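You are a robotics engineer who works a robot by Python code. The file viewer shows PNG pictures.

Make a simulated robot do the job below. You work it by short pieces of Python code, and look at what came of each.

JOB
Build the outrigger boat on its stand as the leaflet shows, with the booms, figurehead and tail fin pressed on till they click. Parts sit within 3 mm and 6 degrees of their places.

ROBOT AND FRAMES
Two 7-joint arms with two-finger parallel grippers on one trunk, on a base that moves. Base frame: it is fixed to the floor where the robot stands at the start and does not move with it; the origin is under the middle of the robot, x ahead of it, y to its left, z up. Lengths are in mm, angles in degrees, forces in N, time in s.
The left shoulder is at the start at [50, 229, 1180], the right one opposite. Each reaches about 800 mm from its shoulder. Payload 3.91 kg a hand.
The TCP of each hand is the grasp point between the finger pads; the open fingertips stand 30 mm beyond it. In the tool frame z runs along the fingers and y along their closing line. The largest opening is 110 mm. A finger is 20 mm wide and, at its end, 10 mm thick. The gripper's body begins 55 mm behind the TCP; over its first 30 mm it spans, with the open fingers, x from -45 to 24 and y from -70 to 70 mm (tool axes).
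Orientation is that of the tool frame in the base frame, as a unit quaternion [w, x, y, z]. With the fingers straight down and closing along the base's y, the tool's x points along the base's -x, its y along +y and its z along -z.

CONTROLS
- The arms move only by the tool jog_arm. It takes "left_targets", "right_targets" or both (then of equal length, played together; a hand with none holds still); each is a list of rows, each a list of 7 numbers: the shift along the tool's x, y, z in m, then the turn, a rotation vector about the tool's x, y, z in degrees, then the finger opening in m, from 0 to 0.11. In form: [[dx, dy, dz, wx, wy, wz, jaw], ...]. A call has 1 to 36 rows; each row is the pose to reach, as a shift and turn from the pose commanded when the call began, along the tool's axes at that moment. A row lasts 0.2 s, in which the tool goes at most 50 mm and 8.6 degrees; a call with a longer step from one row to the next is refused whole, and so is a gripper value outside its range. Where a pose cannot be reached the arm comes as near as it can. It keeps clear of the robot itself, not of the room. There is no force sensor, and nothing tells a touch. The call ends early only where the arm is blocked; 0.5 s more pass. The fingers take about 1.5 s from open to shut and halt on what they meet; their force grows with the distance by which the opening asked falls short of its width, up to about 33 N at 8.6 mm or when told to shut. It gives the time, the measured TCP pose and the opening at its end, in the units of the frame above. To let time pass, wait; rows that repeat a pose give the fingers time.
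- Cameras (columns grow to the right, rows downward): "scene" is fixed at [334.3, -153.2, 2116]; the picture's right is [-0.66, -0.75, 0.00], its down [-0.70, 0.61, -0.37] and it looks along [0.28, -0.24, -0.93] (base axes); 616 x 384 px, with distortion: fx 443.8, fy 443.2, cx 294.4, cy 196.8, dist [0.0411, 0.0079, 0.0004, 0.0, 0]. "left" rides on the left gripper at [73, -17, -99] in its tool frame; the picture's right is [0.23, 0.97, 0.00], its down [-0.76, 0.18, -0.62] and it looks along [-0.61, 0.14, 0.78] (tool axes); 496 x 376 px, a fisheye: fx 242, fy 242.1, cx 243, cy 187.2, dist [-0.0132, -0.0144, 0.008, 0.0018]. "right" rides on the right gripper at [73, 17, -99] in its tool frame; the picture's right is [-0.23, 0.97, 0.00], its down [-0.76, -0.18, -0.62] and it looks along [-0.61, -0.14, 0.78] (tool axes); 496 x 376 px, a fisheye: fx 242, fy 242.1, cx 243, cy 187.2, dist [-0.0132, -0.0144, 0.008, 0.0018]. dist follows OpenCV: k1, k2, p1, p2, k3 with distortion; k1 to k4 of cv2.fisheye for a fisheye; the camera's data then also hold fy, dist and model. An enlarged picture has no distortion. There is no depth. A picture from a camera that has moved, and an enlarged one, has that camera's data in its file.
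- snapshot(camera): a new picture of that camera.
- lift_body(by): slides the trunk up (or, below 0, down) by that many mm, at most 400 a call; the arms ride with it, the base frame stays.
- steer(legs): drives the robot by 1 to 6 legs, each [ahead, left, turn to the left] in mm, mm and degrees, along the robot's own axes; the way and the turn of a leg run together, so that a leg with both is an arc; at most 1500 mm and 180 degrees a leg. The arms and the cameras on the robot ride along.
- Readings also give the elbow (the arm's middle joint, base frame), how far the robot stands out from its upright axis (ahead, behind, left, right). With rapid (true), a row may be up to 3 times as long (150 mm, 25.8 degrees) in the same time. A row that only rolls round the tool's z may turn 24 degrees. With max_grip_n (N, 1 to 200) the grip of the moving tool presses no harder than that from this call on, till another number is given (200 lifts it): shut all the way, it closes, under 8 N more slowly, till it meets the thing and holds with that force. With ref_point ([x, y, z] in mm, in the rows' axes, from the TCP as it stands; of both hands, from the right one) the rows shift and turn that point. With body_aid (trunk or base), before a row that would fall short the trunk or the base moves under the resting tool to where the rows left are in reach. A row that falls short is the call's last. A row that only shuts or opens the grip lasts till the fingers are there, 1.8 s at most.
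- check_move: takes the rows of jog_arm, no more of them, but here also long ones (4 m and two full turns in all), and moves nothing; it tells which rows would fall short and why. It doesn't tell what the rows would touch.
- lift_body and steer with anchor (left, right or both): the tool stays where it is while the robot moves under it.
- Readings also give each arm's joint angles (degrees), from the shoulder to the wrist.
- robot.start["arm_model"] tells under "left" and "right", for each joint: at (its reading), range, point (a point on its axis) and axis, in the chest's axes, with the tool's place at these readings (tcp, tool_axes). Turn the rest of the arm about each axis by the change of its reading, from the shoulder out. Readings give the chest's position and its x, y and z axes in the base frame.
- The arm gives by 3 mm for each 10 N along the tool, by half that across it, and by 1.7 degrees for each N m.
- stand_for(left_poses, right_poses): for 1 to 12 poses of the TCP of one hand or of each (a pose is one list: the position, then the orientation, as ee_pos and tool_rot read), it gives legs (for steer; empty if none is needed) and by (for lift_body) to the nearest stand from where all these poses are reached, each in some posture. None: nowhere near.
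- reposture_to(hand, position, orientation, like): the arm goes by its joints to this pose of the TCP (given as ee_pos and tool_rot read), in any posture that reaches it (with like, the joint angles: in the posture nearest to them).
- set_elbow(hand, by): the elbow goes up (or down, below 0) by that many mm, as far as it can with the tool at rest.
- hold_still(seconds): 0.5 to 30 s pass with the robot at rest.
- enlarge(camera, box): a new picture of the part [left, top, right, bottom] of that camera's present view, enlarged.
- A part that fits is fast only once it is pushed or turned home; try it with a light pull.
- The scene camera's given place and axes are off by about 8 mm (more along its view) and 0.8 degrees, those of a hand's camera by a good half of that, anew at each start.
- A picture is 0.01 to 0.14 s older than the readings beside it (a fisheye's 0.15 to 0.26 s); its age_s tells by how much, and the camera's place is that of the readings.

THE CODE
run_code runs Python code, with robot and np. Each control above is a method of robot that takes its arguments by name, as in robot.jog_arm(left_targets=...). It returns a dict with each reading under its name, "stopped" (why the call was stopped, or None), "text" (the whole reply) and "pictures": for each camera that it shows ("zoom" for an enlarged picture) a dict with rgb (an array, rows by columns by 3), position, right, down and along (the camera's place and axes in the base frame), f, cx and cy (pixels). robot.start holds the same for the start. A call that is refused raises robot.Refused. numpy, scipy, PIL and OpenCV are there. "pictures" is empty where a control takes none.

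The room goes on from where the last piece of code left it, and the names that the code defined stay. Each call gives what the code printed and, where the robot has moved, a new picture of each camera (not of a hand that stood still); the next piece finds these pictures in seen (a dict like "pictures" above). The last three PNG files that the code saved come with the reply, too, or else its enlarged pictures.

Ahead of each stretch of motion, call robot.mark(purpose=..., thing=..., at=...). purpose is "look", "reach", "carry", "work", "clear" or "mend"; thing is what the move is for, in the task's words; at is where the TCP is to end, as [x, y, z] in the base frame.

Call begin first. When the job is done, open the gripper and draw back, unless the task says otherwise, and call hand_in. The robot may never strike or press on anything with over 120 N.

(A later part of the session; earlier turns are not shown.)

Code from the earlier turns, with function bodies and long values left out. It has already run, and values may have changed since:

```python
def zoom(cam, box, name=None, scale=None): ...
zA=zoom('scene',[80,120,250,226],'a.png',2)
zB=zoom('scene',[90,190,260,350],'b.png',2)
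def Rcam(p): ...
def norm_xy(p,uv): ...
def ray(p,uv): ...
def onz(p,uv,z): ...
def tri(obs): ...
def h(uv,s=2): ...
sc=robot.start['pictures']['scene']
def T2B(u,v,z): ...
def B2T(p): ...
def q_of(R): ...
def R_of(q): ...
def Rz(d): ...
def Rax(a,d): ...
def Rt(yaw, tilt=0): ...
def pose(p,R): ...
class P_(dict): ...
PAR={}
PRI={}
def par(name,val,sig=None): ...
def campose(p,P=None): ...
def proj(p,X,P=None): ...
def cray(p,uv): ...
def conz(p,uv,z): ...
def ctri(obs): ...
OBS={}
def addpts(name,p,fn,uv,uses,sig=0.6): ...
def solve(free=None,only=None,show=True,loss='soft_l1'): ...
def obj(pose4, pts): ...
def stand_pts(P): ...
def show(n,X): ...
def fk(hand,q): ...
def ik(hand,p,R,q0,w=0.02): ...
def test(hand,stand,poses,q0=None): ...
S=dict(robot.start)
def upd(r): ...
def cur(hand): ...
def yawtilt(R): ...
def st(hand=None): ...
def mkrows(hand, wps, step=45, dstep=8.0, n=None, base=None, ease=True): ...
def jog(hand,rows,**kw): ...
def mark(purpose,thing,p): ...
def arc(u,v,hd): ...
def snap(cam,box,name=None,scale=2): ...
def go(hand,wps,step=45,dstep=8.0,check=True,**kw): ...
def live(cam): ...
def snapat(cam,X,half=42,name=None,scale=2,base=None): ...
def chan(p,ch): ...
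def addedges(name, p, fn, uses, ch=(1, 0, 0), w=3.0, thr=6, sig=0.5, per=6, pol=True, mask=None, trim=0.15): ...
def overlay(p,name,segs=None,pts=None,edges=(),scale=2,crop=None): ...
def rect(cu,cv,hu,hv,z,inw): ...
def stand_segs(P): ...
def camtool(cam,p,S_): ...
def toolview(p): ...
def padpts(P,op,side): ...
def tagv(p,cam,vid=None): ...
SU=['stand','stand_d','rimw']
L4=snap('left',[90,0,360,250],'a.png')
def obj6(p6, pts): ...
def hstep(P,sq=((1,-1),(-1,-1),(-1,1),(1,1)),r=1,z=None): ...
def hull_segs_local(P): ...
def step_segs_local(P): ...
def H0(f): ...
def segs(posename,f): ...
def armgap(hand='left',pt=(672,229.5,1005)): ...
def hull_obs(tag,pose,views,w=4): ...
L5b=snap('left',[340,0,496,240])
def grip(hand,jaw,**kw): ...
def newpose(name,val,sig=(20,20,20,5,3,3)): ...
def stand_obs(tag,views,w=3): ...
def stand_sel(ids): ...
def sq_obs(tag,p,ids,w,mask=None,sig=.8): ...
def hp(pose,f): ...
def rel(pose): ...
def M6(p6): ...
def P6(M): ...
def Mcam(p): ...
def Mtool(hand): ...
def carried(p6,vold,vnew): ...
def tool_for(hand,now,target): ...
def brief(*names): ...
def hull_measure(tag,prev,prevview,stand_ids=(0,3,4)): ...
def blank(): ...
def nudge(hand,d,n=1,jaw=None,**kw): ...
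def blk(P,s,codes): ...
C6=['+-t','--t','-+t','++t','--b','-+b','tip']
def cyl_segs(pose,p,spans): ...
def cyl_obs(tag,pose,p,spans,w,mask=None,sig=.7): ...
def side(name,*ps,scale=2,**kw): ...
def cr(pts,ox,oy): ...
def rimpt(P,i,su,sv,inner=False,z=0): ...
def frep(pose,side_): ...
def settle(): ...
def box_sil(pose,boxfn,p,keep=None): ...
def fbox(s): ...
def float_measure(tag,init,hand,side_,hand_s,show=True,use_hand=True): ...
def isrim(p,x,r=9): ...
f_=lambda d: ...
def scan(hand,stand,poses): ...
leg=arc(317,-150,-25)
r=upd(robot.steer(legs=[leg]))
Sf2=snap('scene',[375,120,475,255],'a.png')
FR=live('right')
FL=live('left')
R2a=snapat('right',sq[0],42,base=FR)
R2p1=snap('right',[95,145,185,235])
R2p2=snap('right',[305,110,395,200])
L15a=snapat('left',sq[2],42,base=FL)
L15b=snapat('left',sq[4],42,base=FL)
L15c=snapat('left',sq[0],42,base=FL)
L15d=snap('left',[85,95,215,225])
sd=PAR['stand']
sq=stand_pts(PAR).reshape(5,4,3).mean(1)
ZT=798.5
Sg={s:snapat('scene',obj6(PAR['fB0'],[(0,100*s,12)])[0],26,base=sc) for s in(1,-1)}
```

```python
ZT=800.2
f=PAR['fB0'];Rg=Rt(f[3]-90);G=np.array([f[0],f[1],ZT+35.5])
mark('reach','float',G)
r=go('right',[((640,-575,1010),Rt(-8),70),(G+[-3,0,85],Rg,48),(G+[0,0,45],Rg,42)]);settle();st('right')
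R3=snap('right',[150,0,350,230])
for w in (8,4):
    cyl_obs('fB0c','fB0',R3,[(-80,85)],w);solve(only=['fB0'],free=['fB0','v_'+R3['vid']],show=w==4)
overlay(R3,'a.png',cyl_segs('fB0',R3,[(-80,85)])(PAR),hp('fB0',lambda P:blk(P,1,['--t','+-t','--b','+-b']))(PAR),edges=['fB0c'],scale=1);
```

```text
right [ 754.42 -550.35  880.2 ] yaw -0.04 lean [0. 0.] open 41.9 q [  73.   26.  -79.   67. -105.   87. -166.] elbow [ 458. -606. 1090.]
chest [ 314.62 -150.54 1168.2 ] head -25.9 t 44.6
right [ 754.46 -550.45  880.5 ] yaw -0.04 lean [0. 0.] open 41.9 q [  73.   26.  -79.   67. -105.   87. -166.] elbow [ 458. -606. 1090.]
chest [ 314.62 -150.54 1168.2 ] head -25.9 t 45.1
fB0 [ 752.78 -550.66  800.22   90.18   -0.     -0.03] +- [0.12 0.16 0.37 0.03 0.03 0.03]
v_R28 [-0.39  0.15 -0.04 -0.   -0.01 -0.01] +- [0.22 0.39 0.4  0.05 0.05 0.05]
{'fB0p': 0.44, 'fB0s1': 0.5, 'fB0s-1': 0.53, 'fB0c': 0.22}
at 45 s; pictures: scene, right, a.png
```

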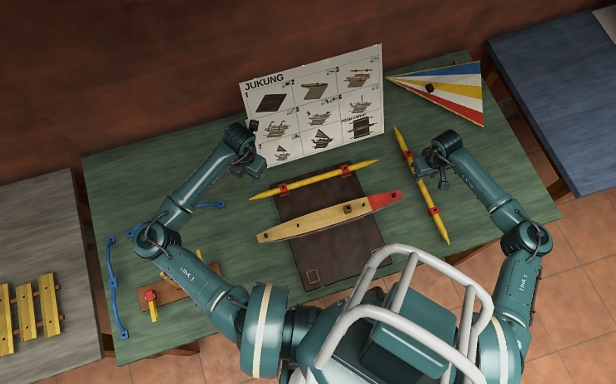

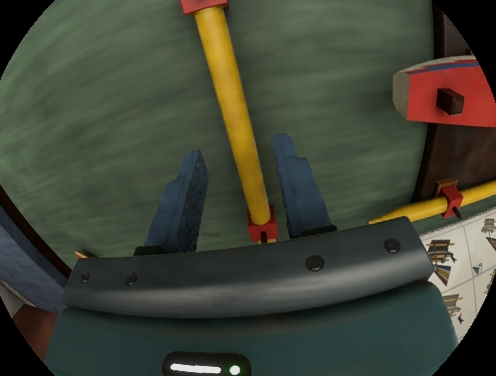

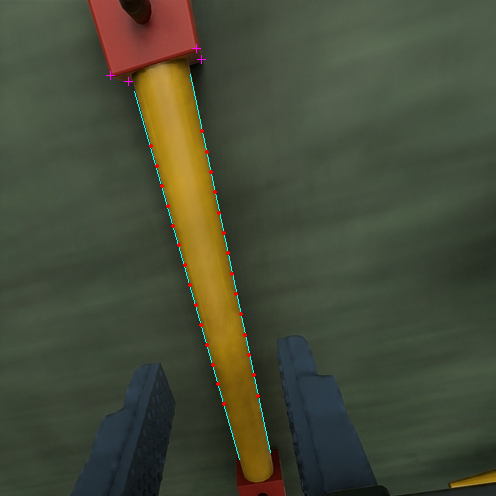

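```python
FR=live('right');Rbow=snapat('right',obj6(PAR['hull4'],[(0,-200,6)])[0],30,base=FR)
r=go('right',[(G+[0,0,14],Rg,38),(G,Rg,36)],step=25)
r=grip('right',0)
if 14<S['right_opening']<22:
    near=B2T(obj(sd,[(-140,0,0)])[0]);tgt=np.array([near[0],near[1],sd[2]+8,sd[3],0,0])
    t=tool_for('right',PAR['fB0'],tgt);print(t[0])
    mark('carry','float',t[0])
    r=go('right',[((750,-549,870),Rt(-2)),((705,-515,895),Rt(-30)),((632,-410,900),Rt(-60)),((586,-290,895),Rt(-84)),(t[0]+[0,-6,16],t[1]),t],step=42);settle();st('right')
    FR=live('right');x=proj(FR,obj6(tgt,[(0,92,10)]))[0];print(x)
    R4b=snap('right',[x[0]-60,0,x[0]+60,30]);Sa=snapat('scene',sq[2]+[0,0,12],26,base=sc)
    side('a.png',overlay(R4b,None,stand_sel([2])(PAR),obj6(tgt,blk(PAR,1,['--t','+-t','--b','+-b']))),overlay(Sa,None,stand_sel([2])(PAR),obj6(tgt,blk(PAR,1,C6)),crop=(316,85,916,685)))
```

```text
right [ 751.48 -551.37  833.7 ] yaw 0.20 lean [-0.02  0.11] open 36.4 q [  70.   25.  -80.   63. -107.   82. -168.] elbow [ 458. -597. 1070.]
chest [ 314.75 -150.6  1168.2 ] head -25.9 t 46.1
right [ 751.39 -551.41  833.8 ] yaw 0.20 lean [-0.02  0.11] open 16.6 q [  70.   25.  -80.   64. -107.   82. -168.] elbow [ 458. -597. 1070.]
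chest [ 314.62 -150.54 1168.2 ] head -25.9 t 46.9
[ 577.81 -237.23  863.99]
right [ 578.4  -236.65  865.  ] yaw -89.38 lean [-0.03  0.16] open 16.6 q [  61.    9.  -88.  114. -118.   99.  -14.] elbow [ 490. -524. 1018.]
chest [ 314.68 -149.65 1169.8 ] head -25.9 t 50.2
right [ 578.32 -236.47  864.6 ] yaw -89.22 lean [ 0.1  -0.06] open 16.6 q [  60.    9.  -88.  114. -118.   99.  -14.] elbow [ 490. -524. 1018.]
chest [ 314.64 -149.56 1169.8 ] head -25.9 t 50.7
[198.58   4.02]
at 51 s; pictures: scene, right, a.png
```

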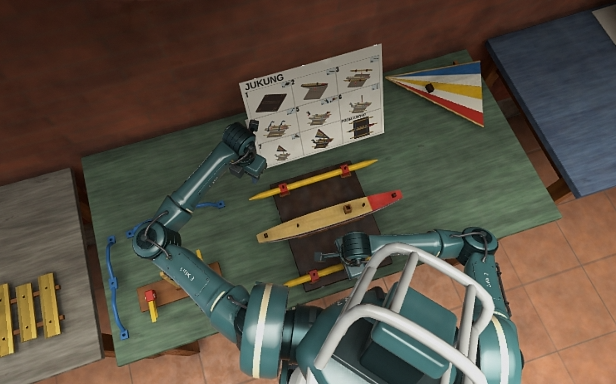

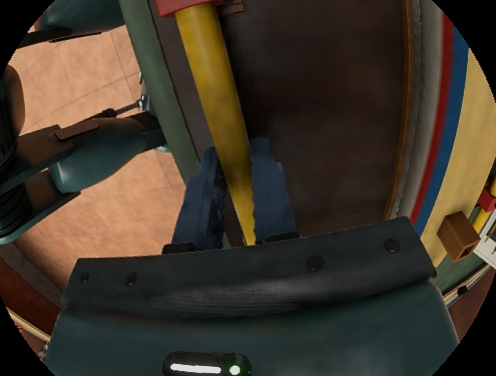

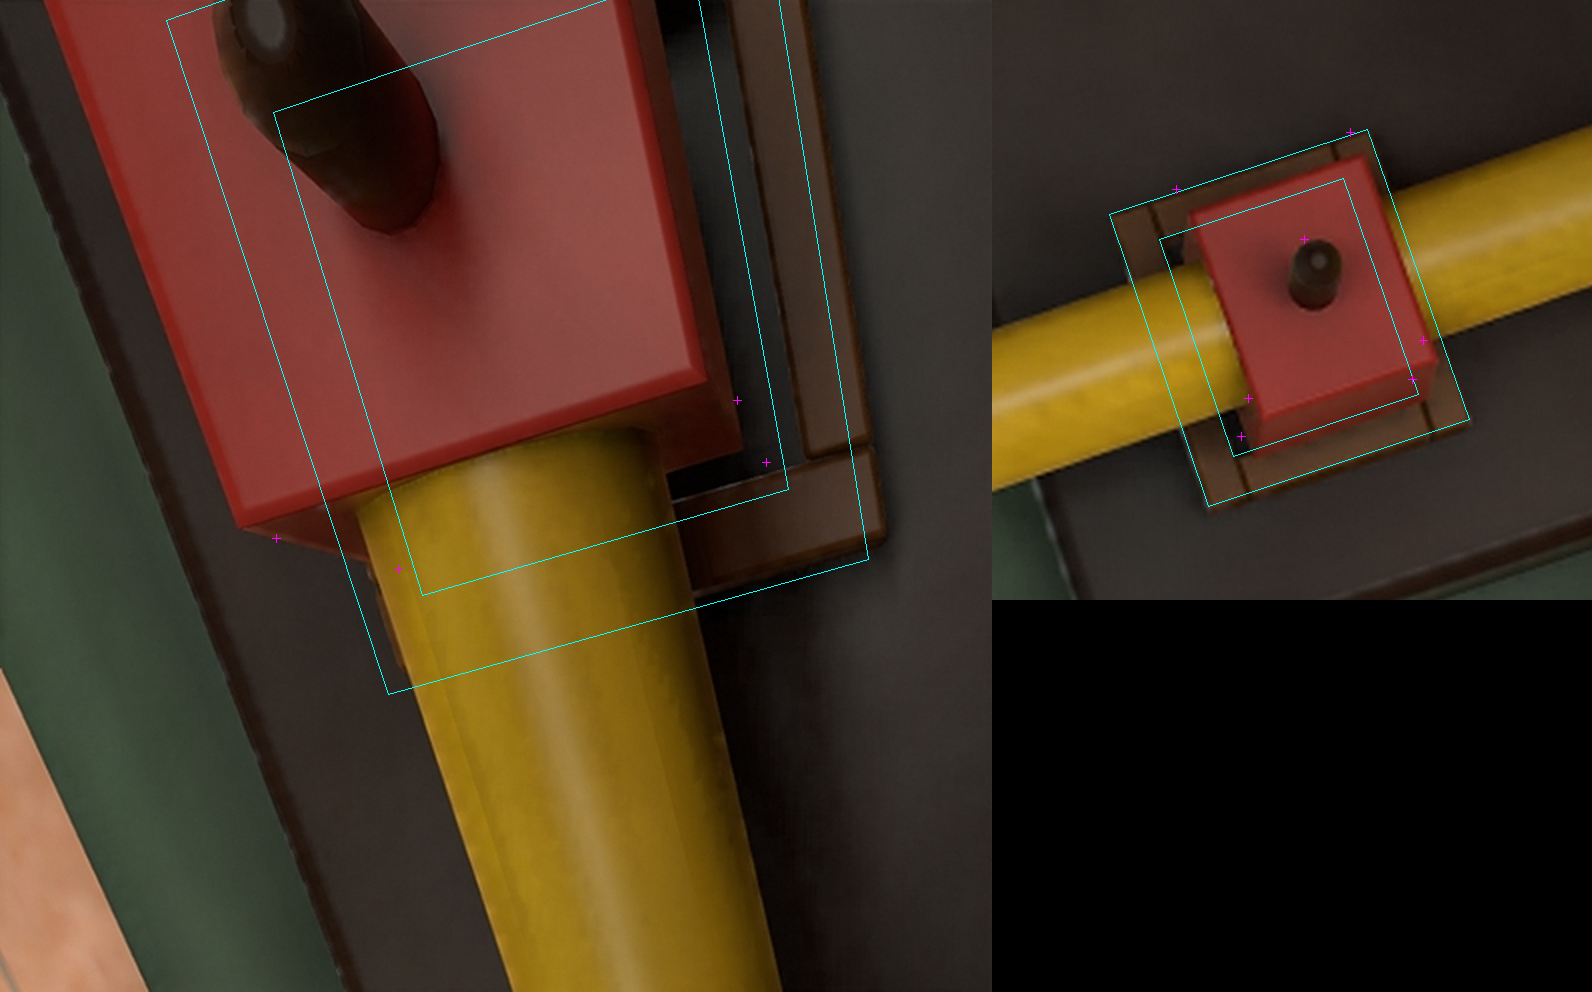

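```python
newpose('fB1',tgt,(5,5,5,2,1,1))
R4=snap('right',[150,0,330,200]);FL=live('left');L16=[snapat('left',obj6(tgt,[(0,100*s,12)])[0],30,base=FL) for s in(1,-1)]
St=snapat('scene',obj6(tgt,[(0,160,14)])[0],26,base=sc)
addpts('fB1a',R4b,hp('fB1',lambda P:blk(P,1,['--t','+-t','+-b'])),h([(240,528),(707,379),(743,448)]),['fB1','fl'],1.5)
addpts('fB1r',R4b,lambda P:np.array([rimpt(P,2,1,-1),rimpt(P,2,1,-1,True)]),h([(887,539),(806,459)]),SU,1.5)
addpts('fB1s',Sa,hp('fB1',lambda P:blk(P,1,['+-t','--t','-+t','++t','-+b','tip'])),cr([(372,154),(447,358),(272,417),(196,214),(262,453),(327,261)],316,85),['fB1','fl'],1.2)
fr=['fB1','v_'+R4b['vid']]
solve(only=['fB1'],free=fr,show=False)
for w in (6,3):
    cyl_obs('fB1c','fB1',R4,[(85,15)],w);cyl_obs('fB1d','fB1',St,[(118,165)],w);cyl_obs('fB1e','fB1',Sa,[(60,85)],w)
    addedges('fB1t',R4b,lambda P:stand_segs(P)[[18,19,22,23]],SU,w=w*1.5,thr=2,sig=1.2,mask=lambda x:isrim(R4b,x) and x[0]>345)
    addedges('fB1u',R4,lambda P:stand_segs(P)[[8]],SU,w=w,thr=2,sig=1.2)
    solve(only=['fB1'],free=fr,show=w==3)
frep('fB1',-1)
side('a.png',*[overlay(p,None,stand_sel([0,2])(PAR),np.r_[obj6(PAR['fB1'],blk(PAR,1,C6)),obj6(PAR['fB1'],blk(PAR,-1,C6))],scale=1) for p in L16],overlay(R4,None,stand_sel([2])(PAR),edges=['fB1c'],scale=1))
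```

```text
fB1 [ 576.49 -238.92  831.8     0.65   -0.19    0.15] +- [0.16 0.12 0.52 0.07 0.34 0.26]
v_R32 [-1.18  1.03  0.71 -0.03 -0.02 -0.05] +- [0.13 0.27 0.29 0.05 0.05 0.05]
{'fB1a': 0.72, 'fB1r': 1.11, 'fB1s': 1.02, 'fB1c': 0.29, 'fB1d': 0.84, 'fB1e': 1.0, 'fB1t': 1.31}
block feet vs pockets [[-1.25 -0.31  9.12]
 [-2.89 -0.32  9.66]]
at 51 s; pictures: a.png
```

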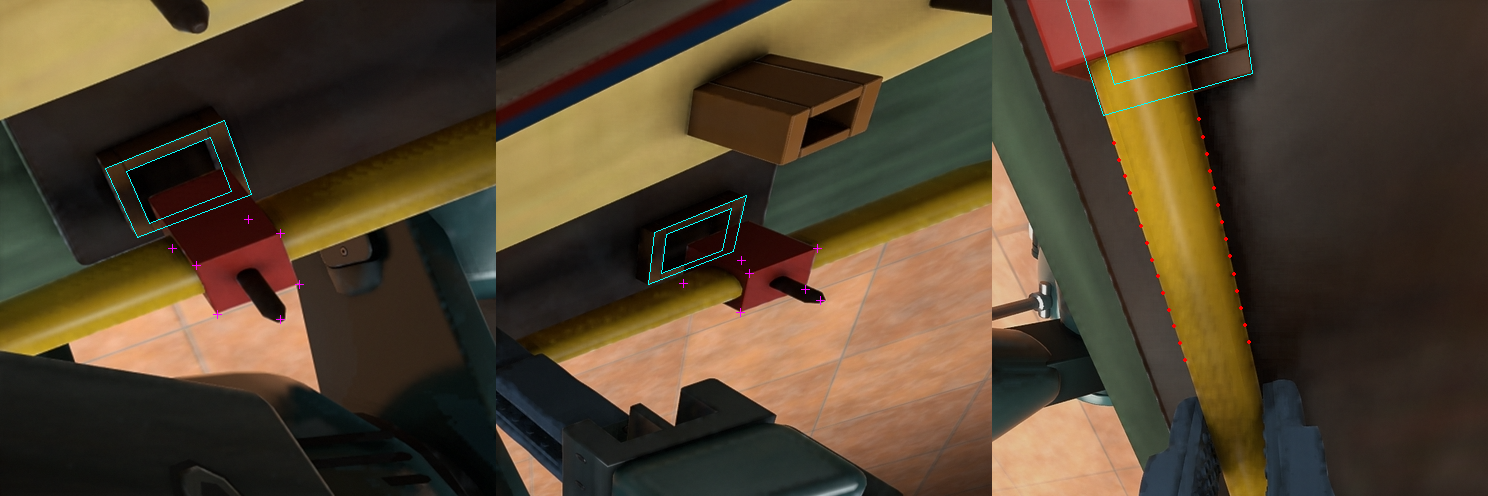

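```python
def fB_measure(tag,init):
    newpose(tag,init,(3,3,3,1,.5,.5))
    hb=snap('right',[138.6,0,258.6,30]);hw_=snap('right',[150,0,330,200]);Sa=snapat('scene',sq[2]+[0,0,12],26,base=sc);St=snapat('scene',obj6(init,[(0,160,14)])[0],26,base=sc)
    FL=live('left');LL={s:snapat('left',obj6(init,[(0,100*s,12)])[0],30,base=FL) for s in(1,-1)}
    top=lambda a,b:a[2]==1 and b[2]==1
    for w in (9,6,3):
        addedges(tag+'s',Sa,box_sil(tag,fbox(1),Sa,top),[tag,'fl'],ch=(1,-1.5,.3),w=w*.8,thr=5,sig=.7,per=5,trim=.08)
        addedges(tag+'h',hb,box_sil(tag,fbox(1),hb),[tag,'fl'],ch=(1,-1,0),w=w*1.8,thr=3,sig=1.5,per=10,trim=.08,mask=lambda x:not(170<x[0]<340 and x[1]>180))
        for s in LL: addedges(f'{tag}l{s}',LL[s],box_sil(tag,fbox(s),LL[s],top),[tag,'fl'],ch=(1,-1.5,.3),w=w*.7,thr=4,sig=1,per=5,trim=.08)
        cyl_obs(tag+'c',tag,hw_,[(85,15)],w);cyl_obs(tag+'d',tag,St,[(118,165)],w*.8)
        addedges(tag+'t',hb,lambda P:stand_segs(P)[[18,19]],SU,w=w*1.8,thr=2,sig=1.2,mask=lambda x:x[0]>345)
        addedges(tag+'t2',hb,lambda P:stand_segs(P)[[22,23]],SU,w=w*1.8,thr=2,sig=1.2,mask=lambda x:x[0]>345 and isrim(hb,x,4))
        solve(only=[tag],free=[tag,'v_'+hb['vid']],show=w==3)
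    frep(tag,-1)
    side('a.png',overlay(Sa,None,stand_sel([2])(PAR),edges=[tag+'s'],crop=(366,135,866,635)),overlay(hb,None,stand_sel([2])(PAR),edges=[tag+'h',tag+'t',tag+'t2'],scale=1),overlay(LL[-1],None,stand_sel([0])(PAR),edges=[tag+'l-1'],scale=1))
tgt=np.array([near[0],near[1],sd[2]+2.5,sd[3],0,0])
r=go('right',[tool_for('right',PAR['fB1'],tgt-[.2,0,0,0,0,0])],step=4);settle()
fB_measure('fB2',tgt+[0,0,1,0,0,0])
```

```text
right [ 579.91 -236.89  857.9 ] yaw -89.79 lean [ 0.1  -0.06] open 16.6 q [  60.    9.  -89.  113. -119.   98.  -14.] elbow [ 486. -521. 1015.]
chest [ 314.73 -149.52 1169.8 ] head -25.9 t 51.5
fB2 [ 578.2  -238.32  824.82    0.13   -0.16    0.19] +- [0.17 0.07 0.13 0.07 0.28 0.06]
v_R34 [-1.04  0.59  0.4  -0.02 -0.03 -0.04] +- [0.12 0.21 0.24 0.05 0.05 0.05]
{'fB2s': 0.61, 'fB2h': 0.35, 'fB2l1': 0.34, 'fB2l-1': 0.21, 'fB2c': 0.32, 'fB2d': 0.86, 'fB2t': 1.33, 'fB2t2': 1.34}
block feet vs pockets [[-0.43  0.29  2.07]
 [-0.28  0.29  2.74]]
at 52 s; pictures: scene, right, a.png
```

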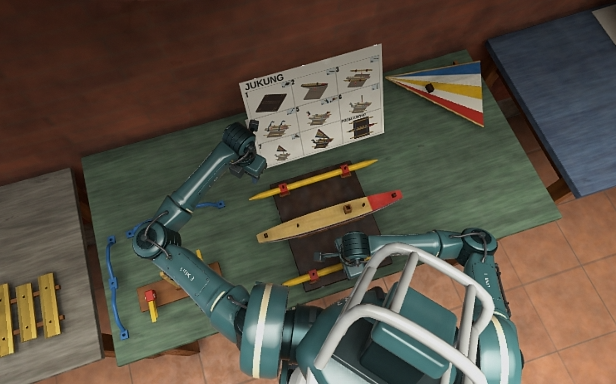

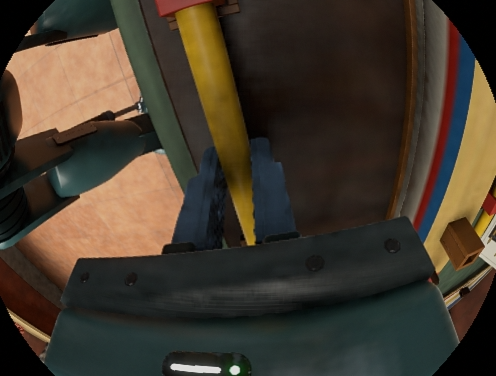

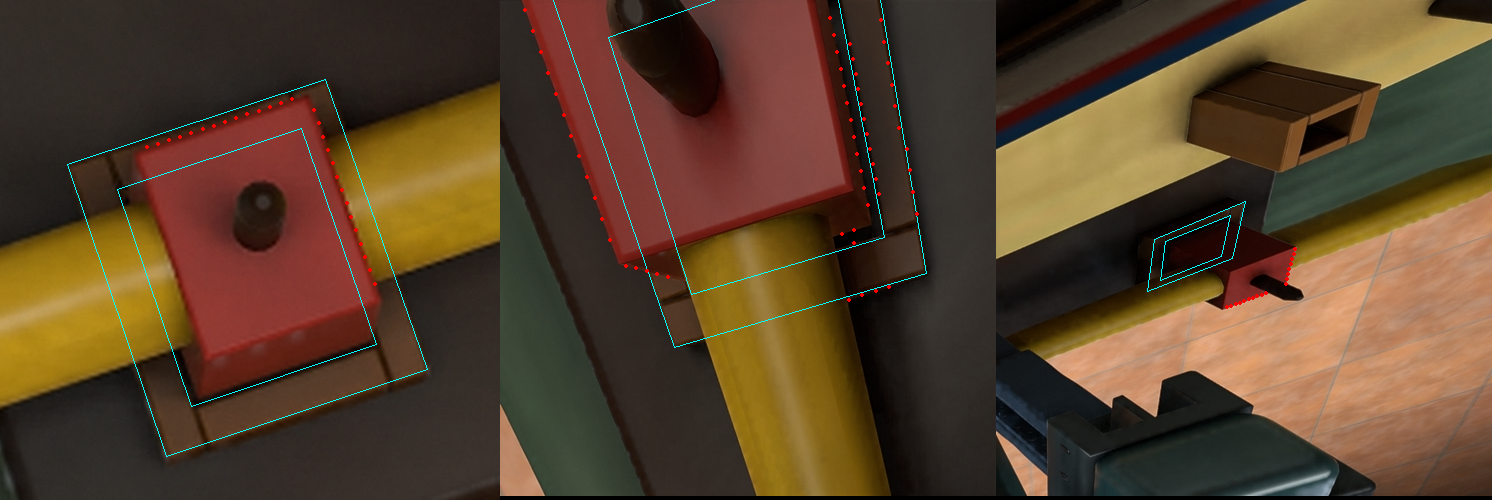

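```python
t,R=cur('right');f_=lambda d:[float(x) for x in R.T@T2B(*d)/1000]+[0,0,0,0.]
r=jog('right',[f_((.25,-.15,-2)),f_((.25,-.15,-6)),f_((.25,-.15,-10))]);st('right');settle()
z=S['right_ee_pos'][2]
fB_measure('fB3',np.array([near[0],near[1],PAR['fB2'][2]+z-857.9,sd[3],0,0]))
```

```text
right [ 578.5  -235.85  851.  ] yaw -89.79 lean [0.16 0.03] open 16.6 q [  60.   10.  -90.  113. -120.   97.  -15.] elbow [ 486. -521. 1014.]
chest [ 314.55 -149.6  1169.9 ] head -25.9 t 52.7
fB3 [ 578.04 -238.2   817.69    0.14   -0.27    0.14] +- [0.17 0.07 0.13 0.07 0.28 0.06]
v_R36 [-0.52  0.58  0.6  -0.03 -0.02 -0.01] +- [0.12 0.21 0.24 0.05 0.05 0.05]
{'fB3s': 0.38, 'fB3h': 0.31, 'fB3l1': 0.45, 'fB3l-1': 0.17, 'fB3c': 0.26, 'fB3d': 0.86, 'fB3t': 2.02, 'fB3t2': 1.48}
block feet vs pockets [[-0.57  0.4  -4.97]
 [-0.46  0.4  -4.47]]
at 53 s; pictures: scene, right, a.png
```

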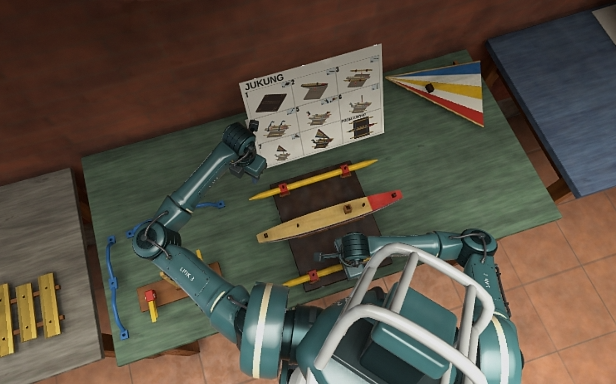

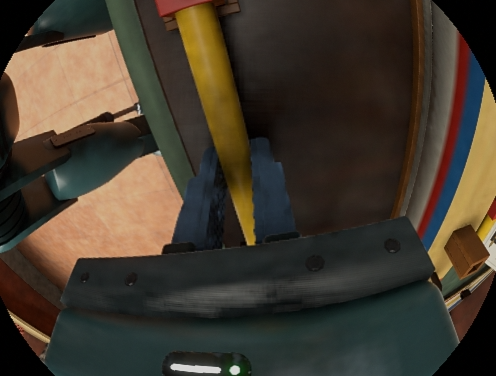

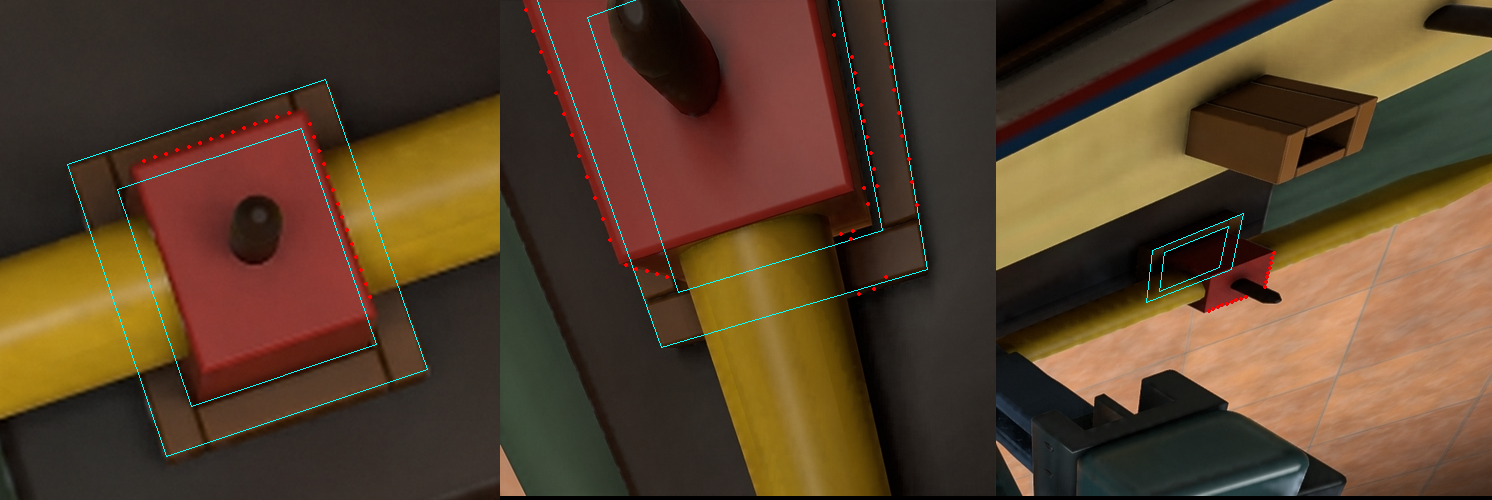

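```python
par('bm',[10,16,10,10,10,10,140,35],[3,4,4,3,3,4,1,4]) # centre: half across, half along, thick; end: half across, half along, thick; end v; drop
def bpts(P,which,codes):
    a,b,t,c,d,e,v,dz=P['bm'];L=[]
    cv,hu,hv,z0,z1=(0,a,b,0,t) if which==0 else (which*v,c,d,-dz,e-dz)
    for k in codes:
        if k=='hole': L.append((0,cv,z1))
        else: L.append(({'+':hu,'-':-hu}[k[0]],cv+{'+':hv,'-':-hv}[k[1]],z1 if k[2]=='t' else z0))
    return np.array(L,float)
newpose('bA0',[880,198,835,0,0,0],(15,15,10,4,.05,.05))
BU=['bA0','bm']
addpts('bA0a',zA,hp('bA0',lambda P:np.r_[bpts(P,0,['++t','+-t','--t','-+t','hole']),bpts(P,-1,['++t','+-t','--t','-+t','hole'])]),h([(627,680),(701,657),(716,697),(640,720),(669,690),(982,597),(1031,582),(1043,622),(995,637),(1011,610)]),BU,.8)
addpts('bA0b',zB,hp('bA0',lambda P:np.r_[bpts(P,0,['hole']),bpts(P,-1,['hole']),bpts(P,1,['hole'])]),h([(603,121),(831,67),(398,209)]),BU,.6)
addpts('bA0c',L15d,hp('bA0',lambda P:np.r_[bpts(P,0,['+-t','--t','+-b','--b','hole']),bpts(P,-1,['++t','+-t','-+t','+-b','hole'])]),h([(293,701),(364,755),(306,677),(379,727),(286,760),(666,354),(738,291),(735,419),(744,277),(734,359)]),BU,.8)
addpts('bA0d',L4,hp('bA0',lambda P:np.r_[bpts(P,0,['hole']),bpts(P,1,['hole'])]),h([(867,671),(728,842)]),BU,.8)
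OBS['bA0z']=(lambda P:np.array([(P['bA0'][2]-P['bm'][7]-ZT)/.7]),set(BU))
solve(only=['bA0'],free=['bA0','bm'])
side('a.png',overlay(L5b,None,pts=hp('bA0',lambda P:np.r_[bpts(P,0,['++t','+-t','--t','-+t','hole','+-b','++b']),bpts(P,-1,['++t','+-t','--t','-+t','hole'])])(PAR)),overlay(Rbow,None,scale=1))
```

```text
bA0 [875.84 197.7  833.09   1.32  -0.    -0.01] +- [0.14 0.22 0.47 0.08 0.05 0.05]
bm [  9.46  16.02   8.95   9.69  10.87   8.56 140.08  32.91] +- [0.17 0.29 0.46 0.17 0.19 0.65 0.25 0.71]
{'bA0a': 0.86, 'bA0b': 0.78, 'bA0c': 1.08, 'bA0d': 1.54, 'bA0z': 0.03}
at 53 s; pictures: a.png
```

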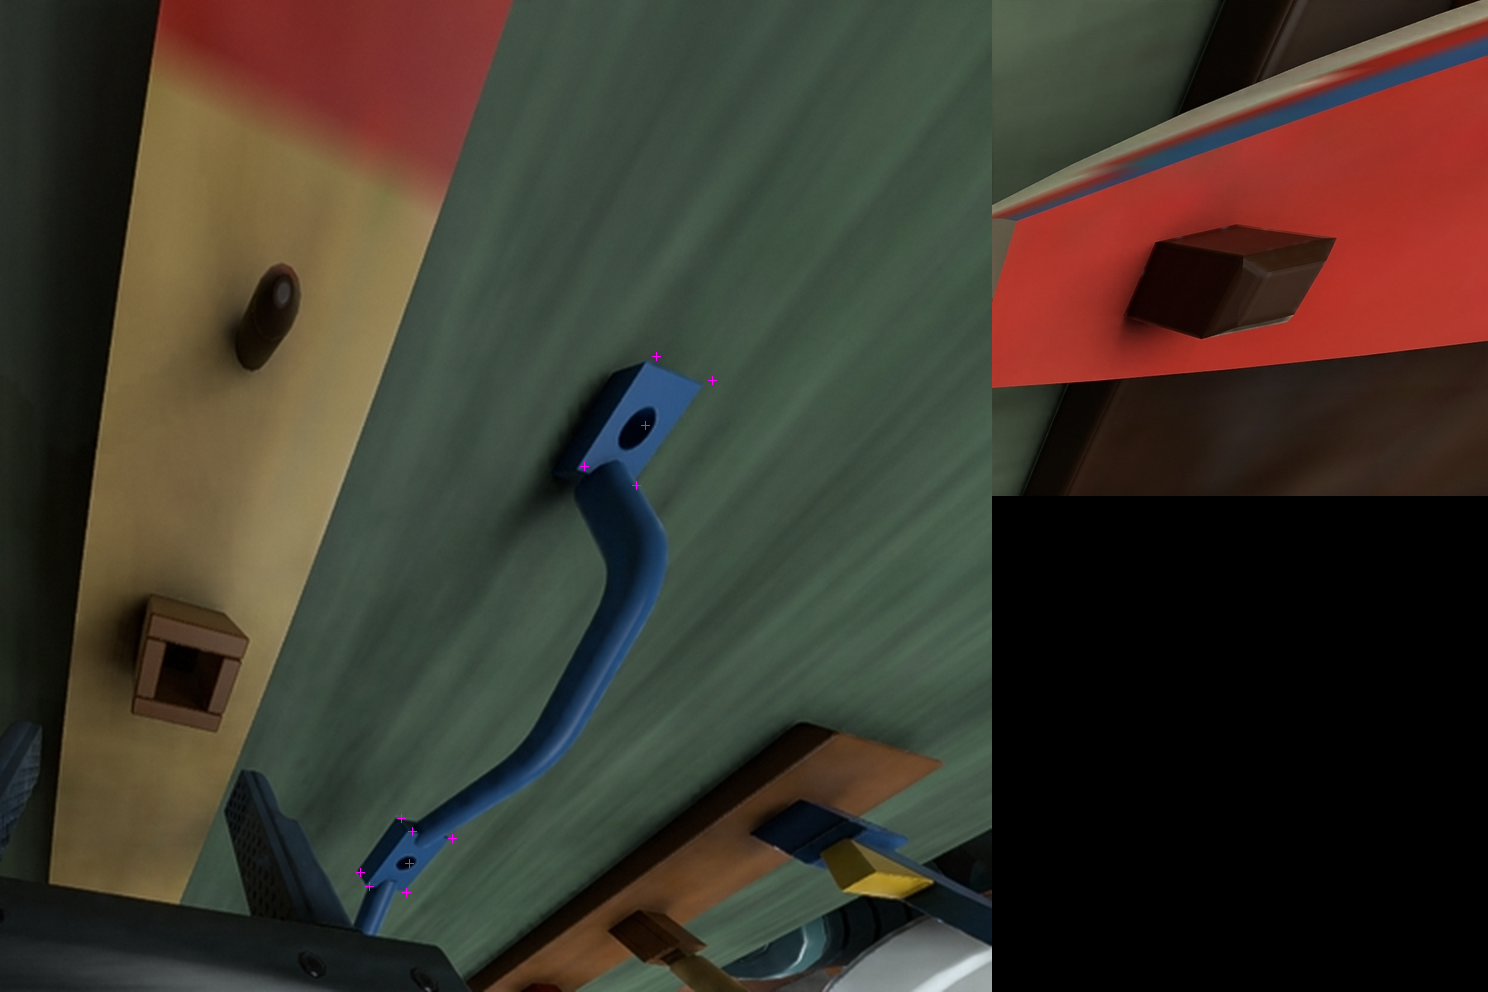

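```python
mark('clear','float',(600,-545,955))
t,R=cur('right');p0=B2T(t)
r=jog('right',[[0,0,-.001,0,0,0,0.036]])
r=go('right',[(p0+[0,0,50],R,38),((585,-370,945),Rt(-55),40),((600,-545,955),Rt(-8),40)])
b=PAR['bA0'];Rg=Rt(90+b[3]);G=np.array([b[0],b[1],865.5])
mark('reach','boom',G)
r=go('left',[((876,130,965),Rt(103),40),(G+[0,0,42],Rg,38)]);settle();st('left');print(armgap())
L17=snap('left',[200,0,330,100]);L17c=snap('left',[190,120,290,220])
side('a.png',*[overlay(p,None,pts=hp('bA0',lambda P:np.r_[bpts(P,0,['++t','+-t','--t','-+t','hole','+-b','--b']),bpts(P,-1,['++t','+-t','--t','-+t','hole'])])(PAR)) for p in (L17,L17c)])
```

```text
right [ 599.45 -544.77  957.1 ] yaw -7.69 lean [-0.33 -0.16] open 39.5 q [  80.   54.  -82.  111.  -95.   92. -142.] elbow [ 333. -680. 1139.]
chest [ 314.64 -149.56 1169.3 ] head -25.9 t 57.0
left [876.52 200.43 908.9 ] yaw 91.20 lean [-0.06 -0.1 ] open 38.6 q [ 48.  92. -62.  91. -89.  76. -63.] elbow [ 606.  309. 1172.]
chest [ 314.77 -149.61 1169.3 ] head -25.9 t 59.0
left [876.63 199.39 907.7 ] yaw 91.29 lean [-0.06 -0.1 ] open 38.6 q [ 48.  92. -62.  91. -89.  76. -63.] elbow [ 606.  309. 1172.]
chest [ 314.64 -149.56 1169.3 ] head -25.9 t 59.5
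192
at 60 s; pictures: scene, right, left, a.png
```

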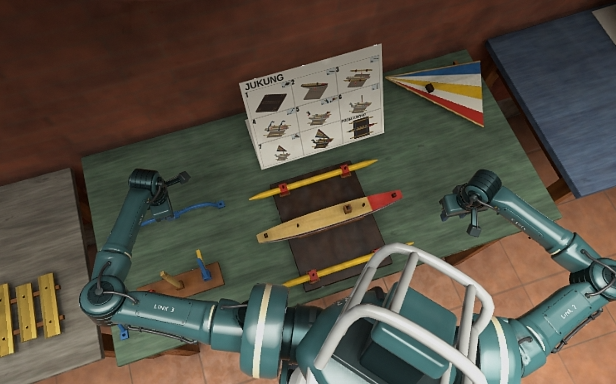

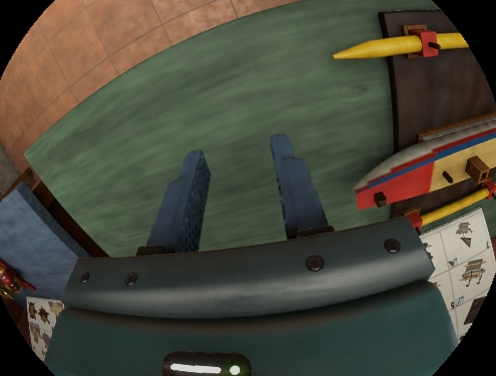

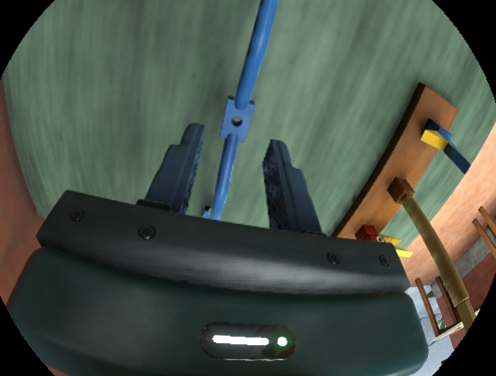

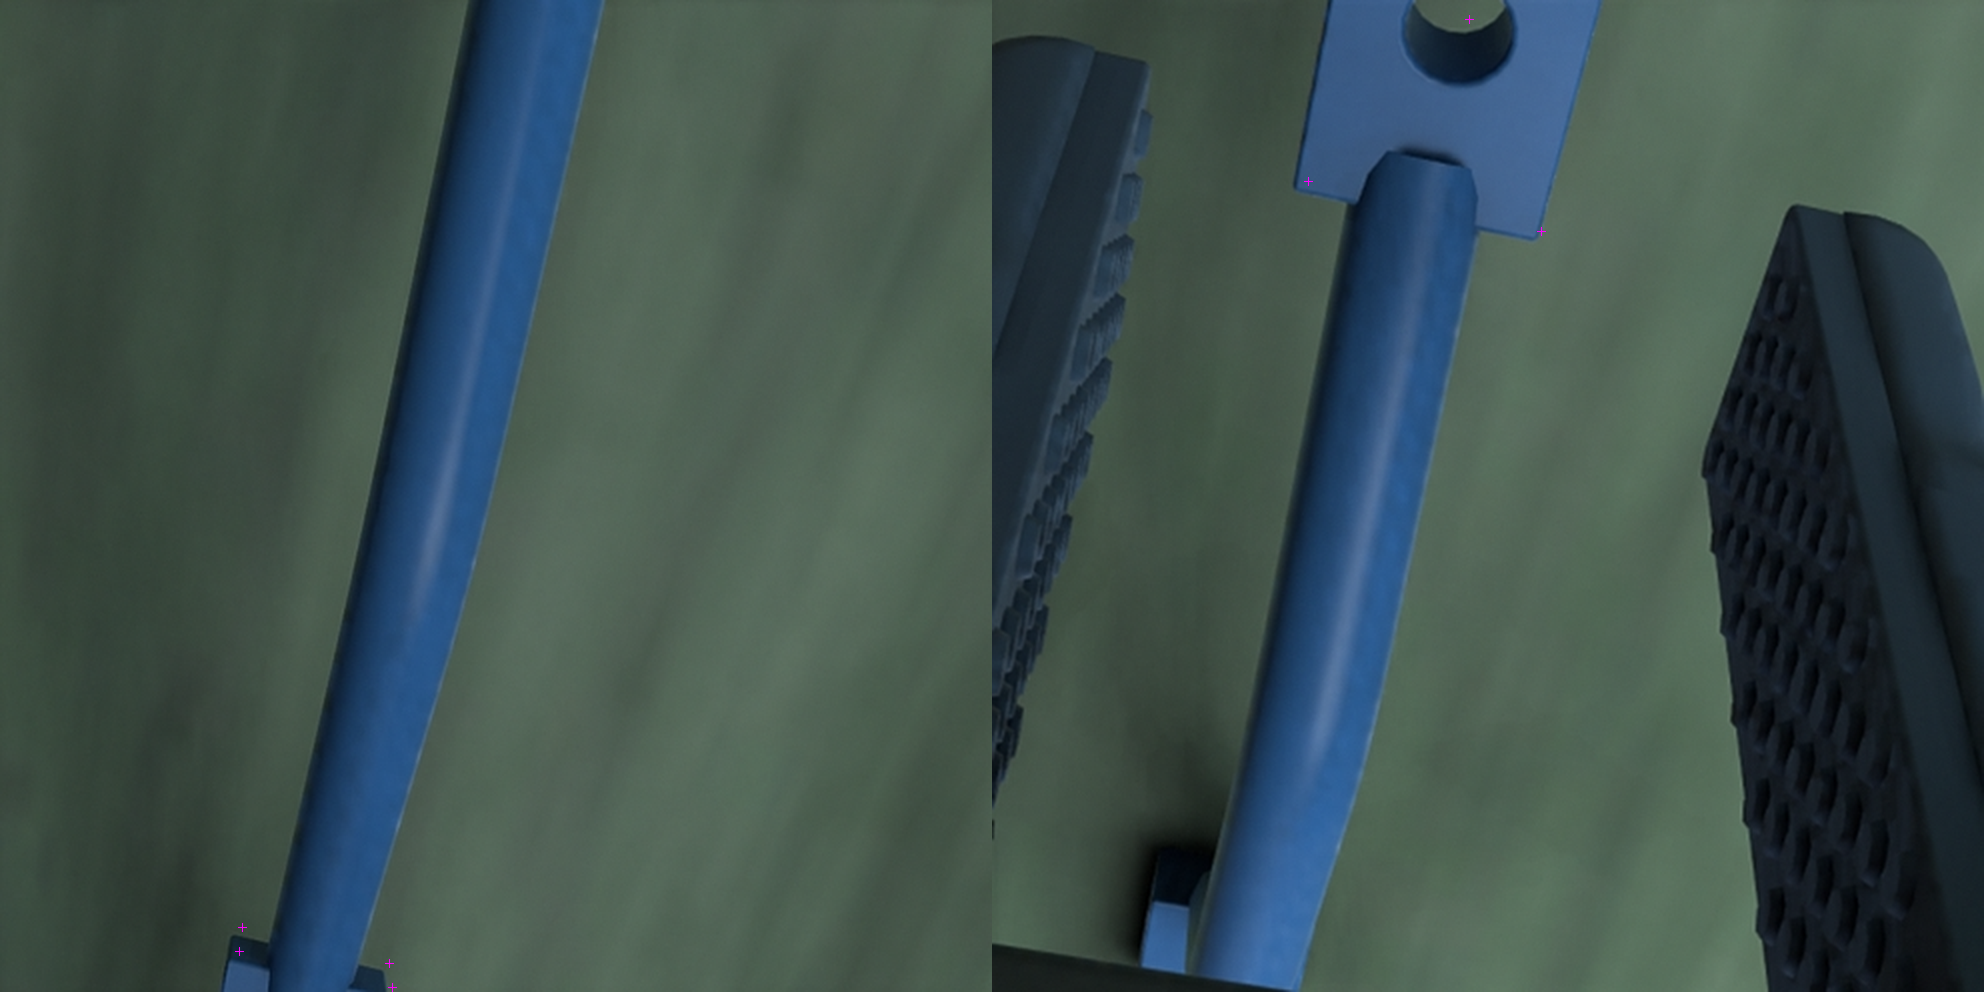

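```python
par('hole',[4.5],1)
def bbox(which):
    def f(P):
        a,b,t,c,d,e,v,dz=P['bm']
        return (np.array([0,0,t/2]),np.array([a,b,t/2])) if which==0 else (np.array([0,which*v,e/2-dz]),np.array([c,d,e/2]))
    return f
def hole_segs(pose,which,n=16):
    an=np.arange(n+1)*2*np.pi/n
    def f(P):
        c=bpts(P,which,['hole'])[0];r=P['hole'][0]/np.cos(np.pi/n)**.5;q=c+r*np.c_[np.cos(an),np.sin(an),0*an];m=c+((q[1:]+q[:-1])/2-c)*1.5
        return obj6(P[pose],np.stack([q[:-1],q[1:],m],1).reshape(-1,3)).reshape(-1,3,3)
    return f
def boom_obs(tag,pose,p,which,w,mask=None,sig=1.,hole=True,keep=None):
    n=addedges(tag+'b',p,box_sil(pose,bbox(which),p,keep),[pose,'bm'],ch=(-.5,-.5,1),w=w,thr=3,sig=sig,per=6,trim=.06,mask=mask)
    m=addedges(tag+'o',p,hole_segs(pose,which),[pose,'bm','hole'],ch=(0,0,1),w=w,thr=4,sig=sig*1.5,per=20,trim=.3,mask=mask) if hole else 0
    return n,m
L17m=snap('left',[197,80,277,160]);Se=snapat('scene',obj6(PAR['bA0'],[(0,-140,-28)])[0],26,base=sc)
fr=['bA0','bm','hole','v_'+L17m['vid']]
for w in (10,6,3):
    print(boom_obs('bA0m','bA0',L17m,0,w),boom_obs('bA0s','bA0',Se,-1,w*.7,sig=.8))
    solve(only=['bA0'],free=fr,show=w==3)
side('a.png',overlay(L17m,None,edges=['bA0mb','bA0mo'],scale=1),overlay(Se,None,edges=['bA0sb','bA0so'],scale=1))
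```

```text
(47, 25) (48, 32)
(48, 32) (46, 32)
(48, 32) (46, 32)
bA0 [875.9  198.03 832.33   1.33  -0.     0.  ] +- [0.13 0.2  0.37 0.06 0.05 0.05]
bm [  9.82  15.86   9.71   9.83  10.76   9.28 139.86  32.91] +- [0.05 0.09 0.32 0.1  0.06 0.41 0.2  0.54]
hole [4.28] +- [0.03]
v_L40 [ 0.64 -0.52 -0.13  0.02  0.03  0.01] +- [0.19 0.22 0.38 0.05 0.05 0.05]
{'bA0a': 0.92, 'bA0b': 0.53, 'bA0c': 1.69, 'bA0d': 1.43, 'bA0z': 1.13, 'bA0mb': 0.24, 'bA0mo': 0.53, 'bA0sb': 0.28, 'bA0so': 0.25}
at 60 s; pictures: a.png
```

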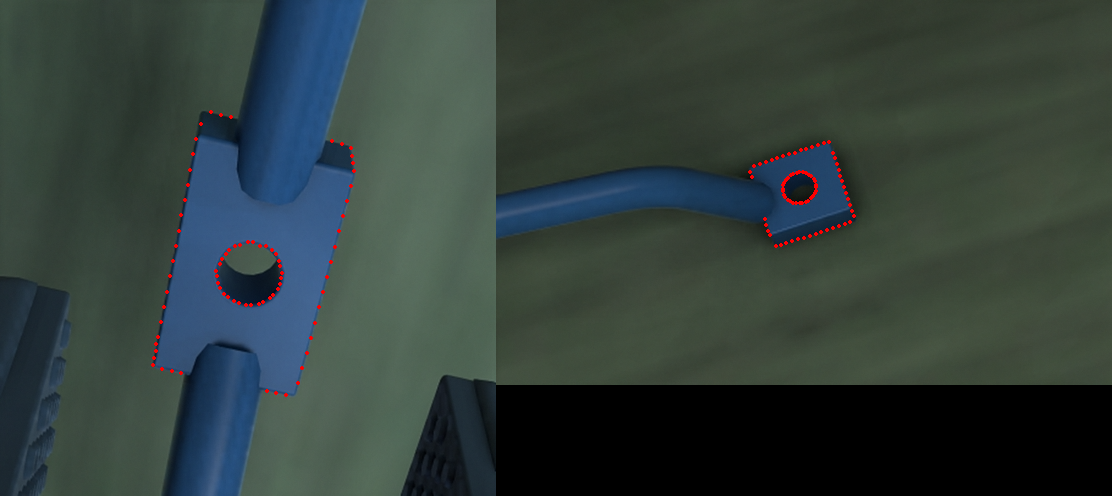

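```python
b=PAR['bA0'];G=np.array([b[0]+.3,b[1],865.3])
r=go('left',[(G+[0,0,13],Rg,34),(G,Rg,33)],step=25);settle();st('left')
L18=snap('left',[190,100,290,200]);fr=['bA0','v_'+L18['vid']]
for w in (12,7,3):
    boom_obs('bA0n','bA0',L18,0,w);solve(only=['bA0'],free=fr,show=w==3)
def inhand(pose,view):
    tv=toolview(view);Mt=Mcam(view)@np.linalg.inv(Mcam(tv));M=np.linalg.inv(Mt)@M6(PAR[pose]);print('origin in tool',M[:3,3]);return M
inhand('bA0',L18);overlay(L18,'a.png',edges=['bA0nb','bA0no'],scale=1);
```

```text
left [875.76 197.07 865.7 ] yaw 91.29 lean [-0.06 -0.1 ] open 33.3 q [ 45.  89. -65.  89. -90.  70. -63.] elbow [ 614.  302. 1158.]
chest [ 314.64 -149.56 1169.3 ] head -25.9 t 60.6
left [875.76 197.07 865.6 ] yaw 91.29 lean [-0.06 -0.1 ] open 33.3 q [ 45.  89. -65.  89. -90.  70. -63.] elbow [ 613.  305. 1160.]
chest [ 314.64 -149.56 1169.3 ] head -25.9 t 61.1
bA0 [875.9  198.03 832.33   1.32  -0.01  -0.01] +- [0.03 0.05 0.12 0.03 0.05 0.05]
v_L42 [ 0.19 -1.09 -0.34  0.04  0.01  0.  ] +- [0.13 0.14 0.26 0.05 0.05 0.05]
{'bA0a': 0.93, 'bA0b': 0.52, 'bA0c': 1.69, 'bA0d': 1.42, 'bA0z': 1.12, 'bA0mb': 0.24, 'bA0mo': 0.52, 'bA0sb': 0.28, 'bA0so': 0.25, 'bA0nb': 0.3, 'bA0no': 0.66}
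origin in tool [-1.79 -0.36 33.44]
at 61 s; pictures: scene, left, a.png
```

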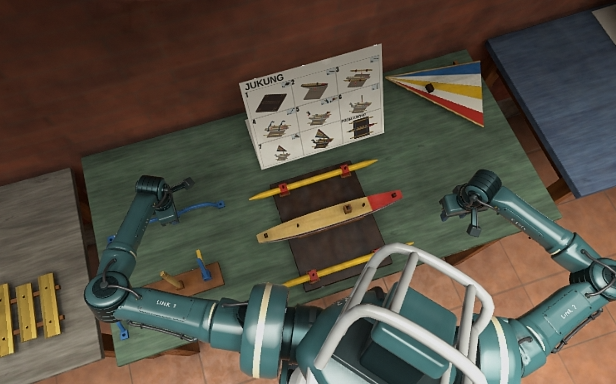

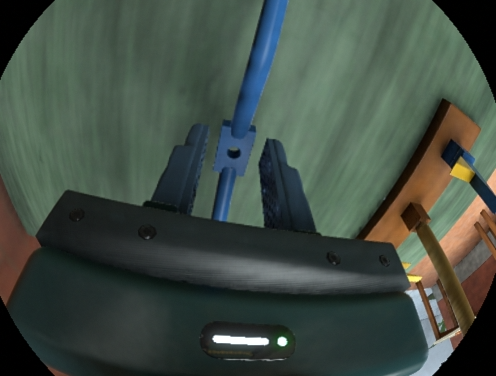

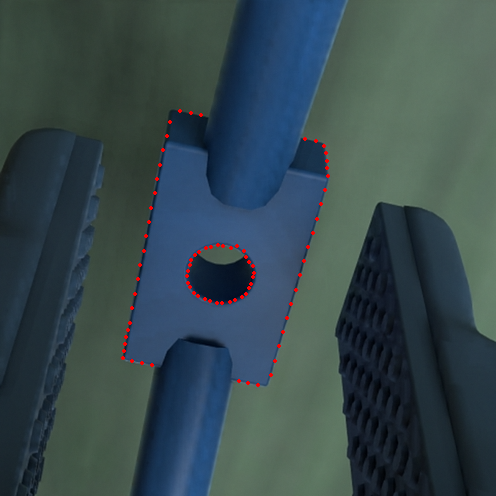

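```python
r=jog('left',[[-.001,0,.0012,0,0,0,.029],[-.001,0,.0012,0,0,0,0]]);st('left')
if 15<S['left_opening']<22:
    sd=PAR['stand'];pF=B2T(obj(sd,[(0,-100,0)])[0]);ZD=877.5
    tgt=np.array([pF[0],pF[1],ZD+23,sd[3]-90,0,0])
    t=tool_for('left',PAR['bA0'],tgt);print(t[0],yawtilt(t[1]))
    mark('carry','boom',t[0])
    r=go('left',[((875,196,925),Rt(90)),((855,110,972),Rt(62)),((795,-40,980),Rt(25)),((735,-230,975),Rt(3)),(t[0]+[1,10,26],t[1]),t],step=44);settle();st('left');print(armgap())
    FL=live('left');FR=live('right')
    L19=snap('left',[190,100,290,200])
    Se=snapat('scene',obj6(tgt,[(0,140,-35)])[0],26,base=sc)
    Rn=snapat('right',obj6(tgt,[(0,-140,-35)])[0],25,base=FR);Rm=snapat('right',obj6(tgt,[(0,0,-5)])[0],25,base=FR);Rf_=snapat('right',obj6(tgt,[(0,140,-35)])[0],20,base=FR)
    side('a.png',overlay(L19,None,scale=1),overlay(Se,None,scale=1));side('b.png',Rn,Rm,Rf_,scale=1)
```

```text
left [877.77 198.24 865.5 ] yaw 91.29 lean [-0.16 -0.03] open 19.0 q [ 45.  89. -65.  89. -90.  70. -63.] elbow [ 613.  305. 1160.]
chest [ 314.64 -149.56 1169.3 ] head -25.9 t 61.7
[ 719.03 -340.05  933.67] (np.float64(0.14543720731031065), array([-0.02,  0.17]))
left [ 715.55 -339.44  932.  ] yaw -0.16 lean [0.2  0.16] open 19.0 q [  77.   14.  -82.   91. -103.   95.  -79.] elbow [ 752.  -43. 1101.]
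chest [ 314.91 -148.9  1168.9 ] head -25.9 t 66.1
left [ 715.47 -339.25  932.  ] yaw -0.16 lean [0.2  0.16] open 19.0 q [  77.   14.  -82.   91. -103.   95.  -79.] elbow [ 752.  -43. 1101.]
chest [ 314.82 -148.94 1168.9 ] head -25.9 t 66.6
273
at 67 s; pictures: scene, left, a.png, b.png
```

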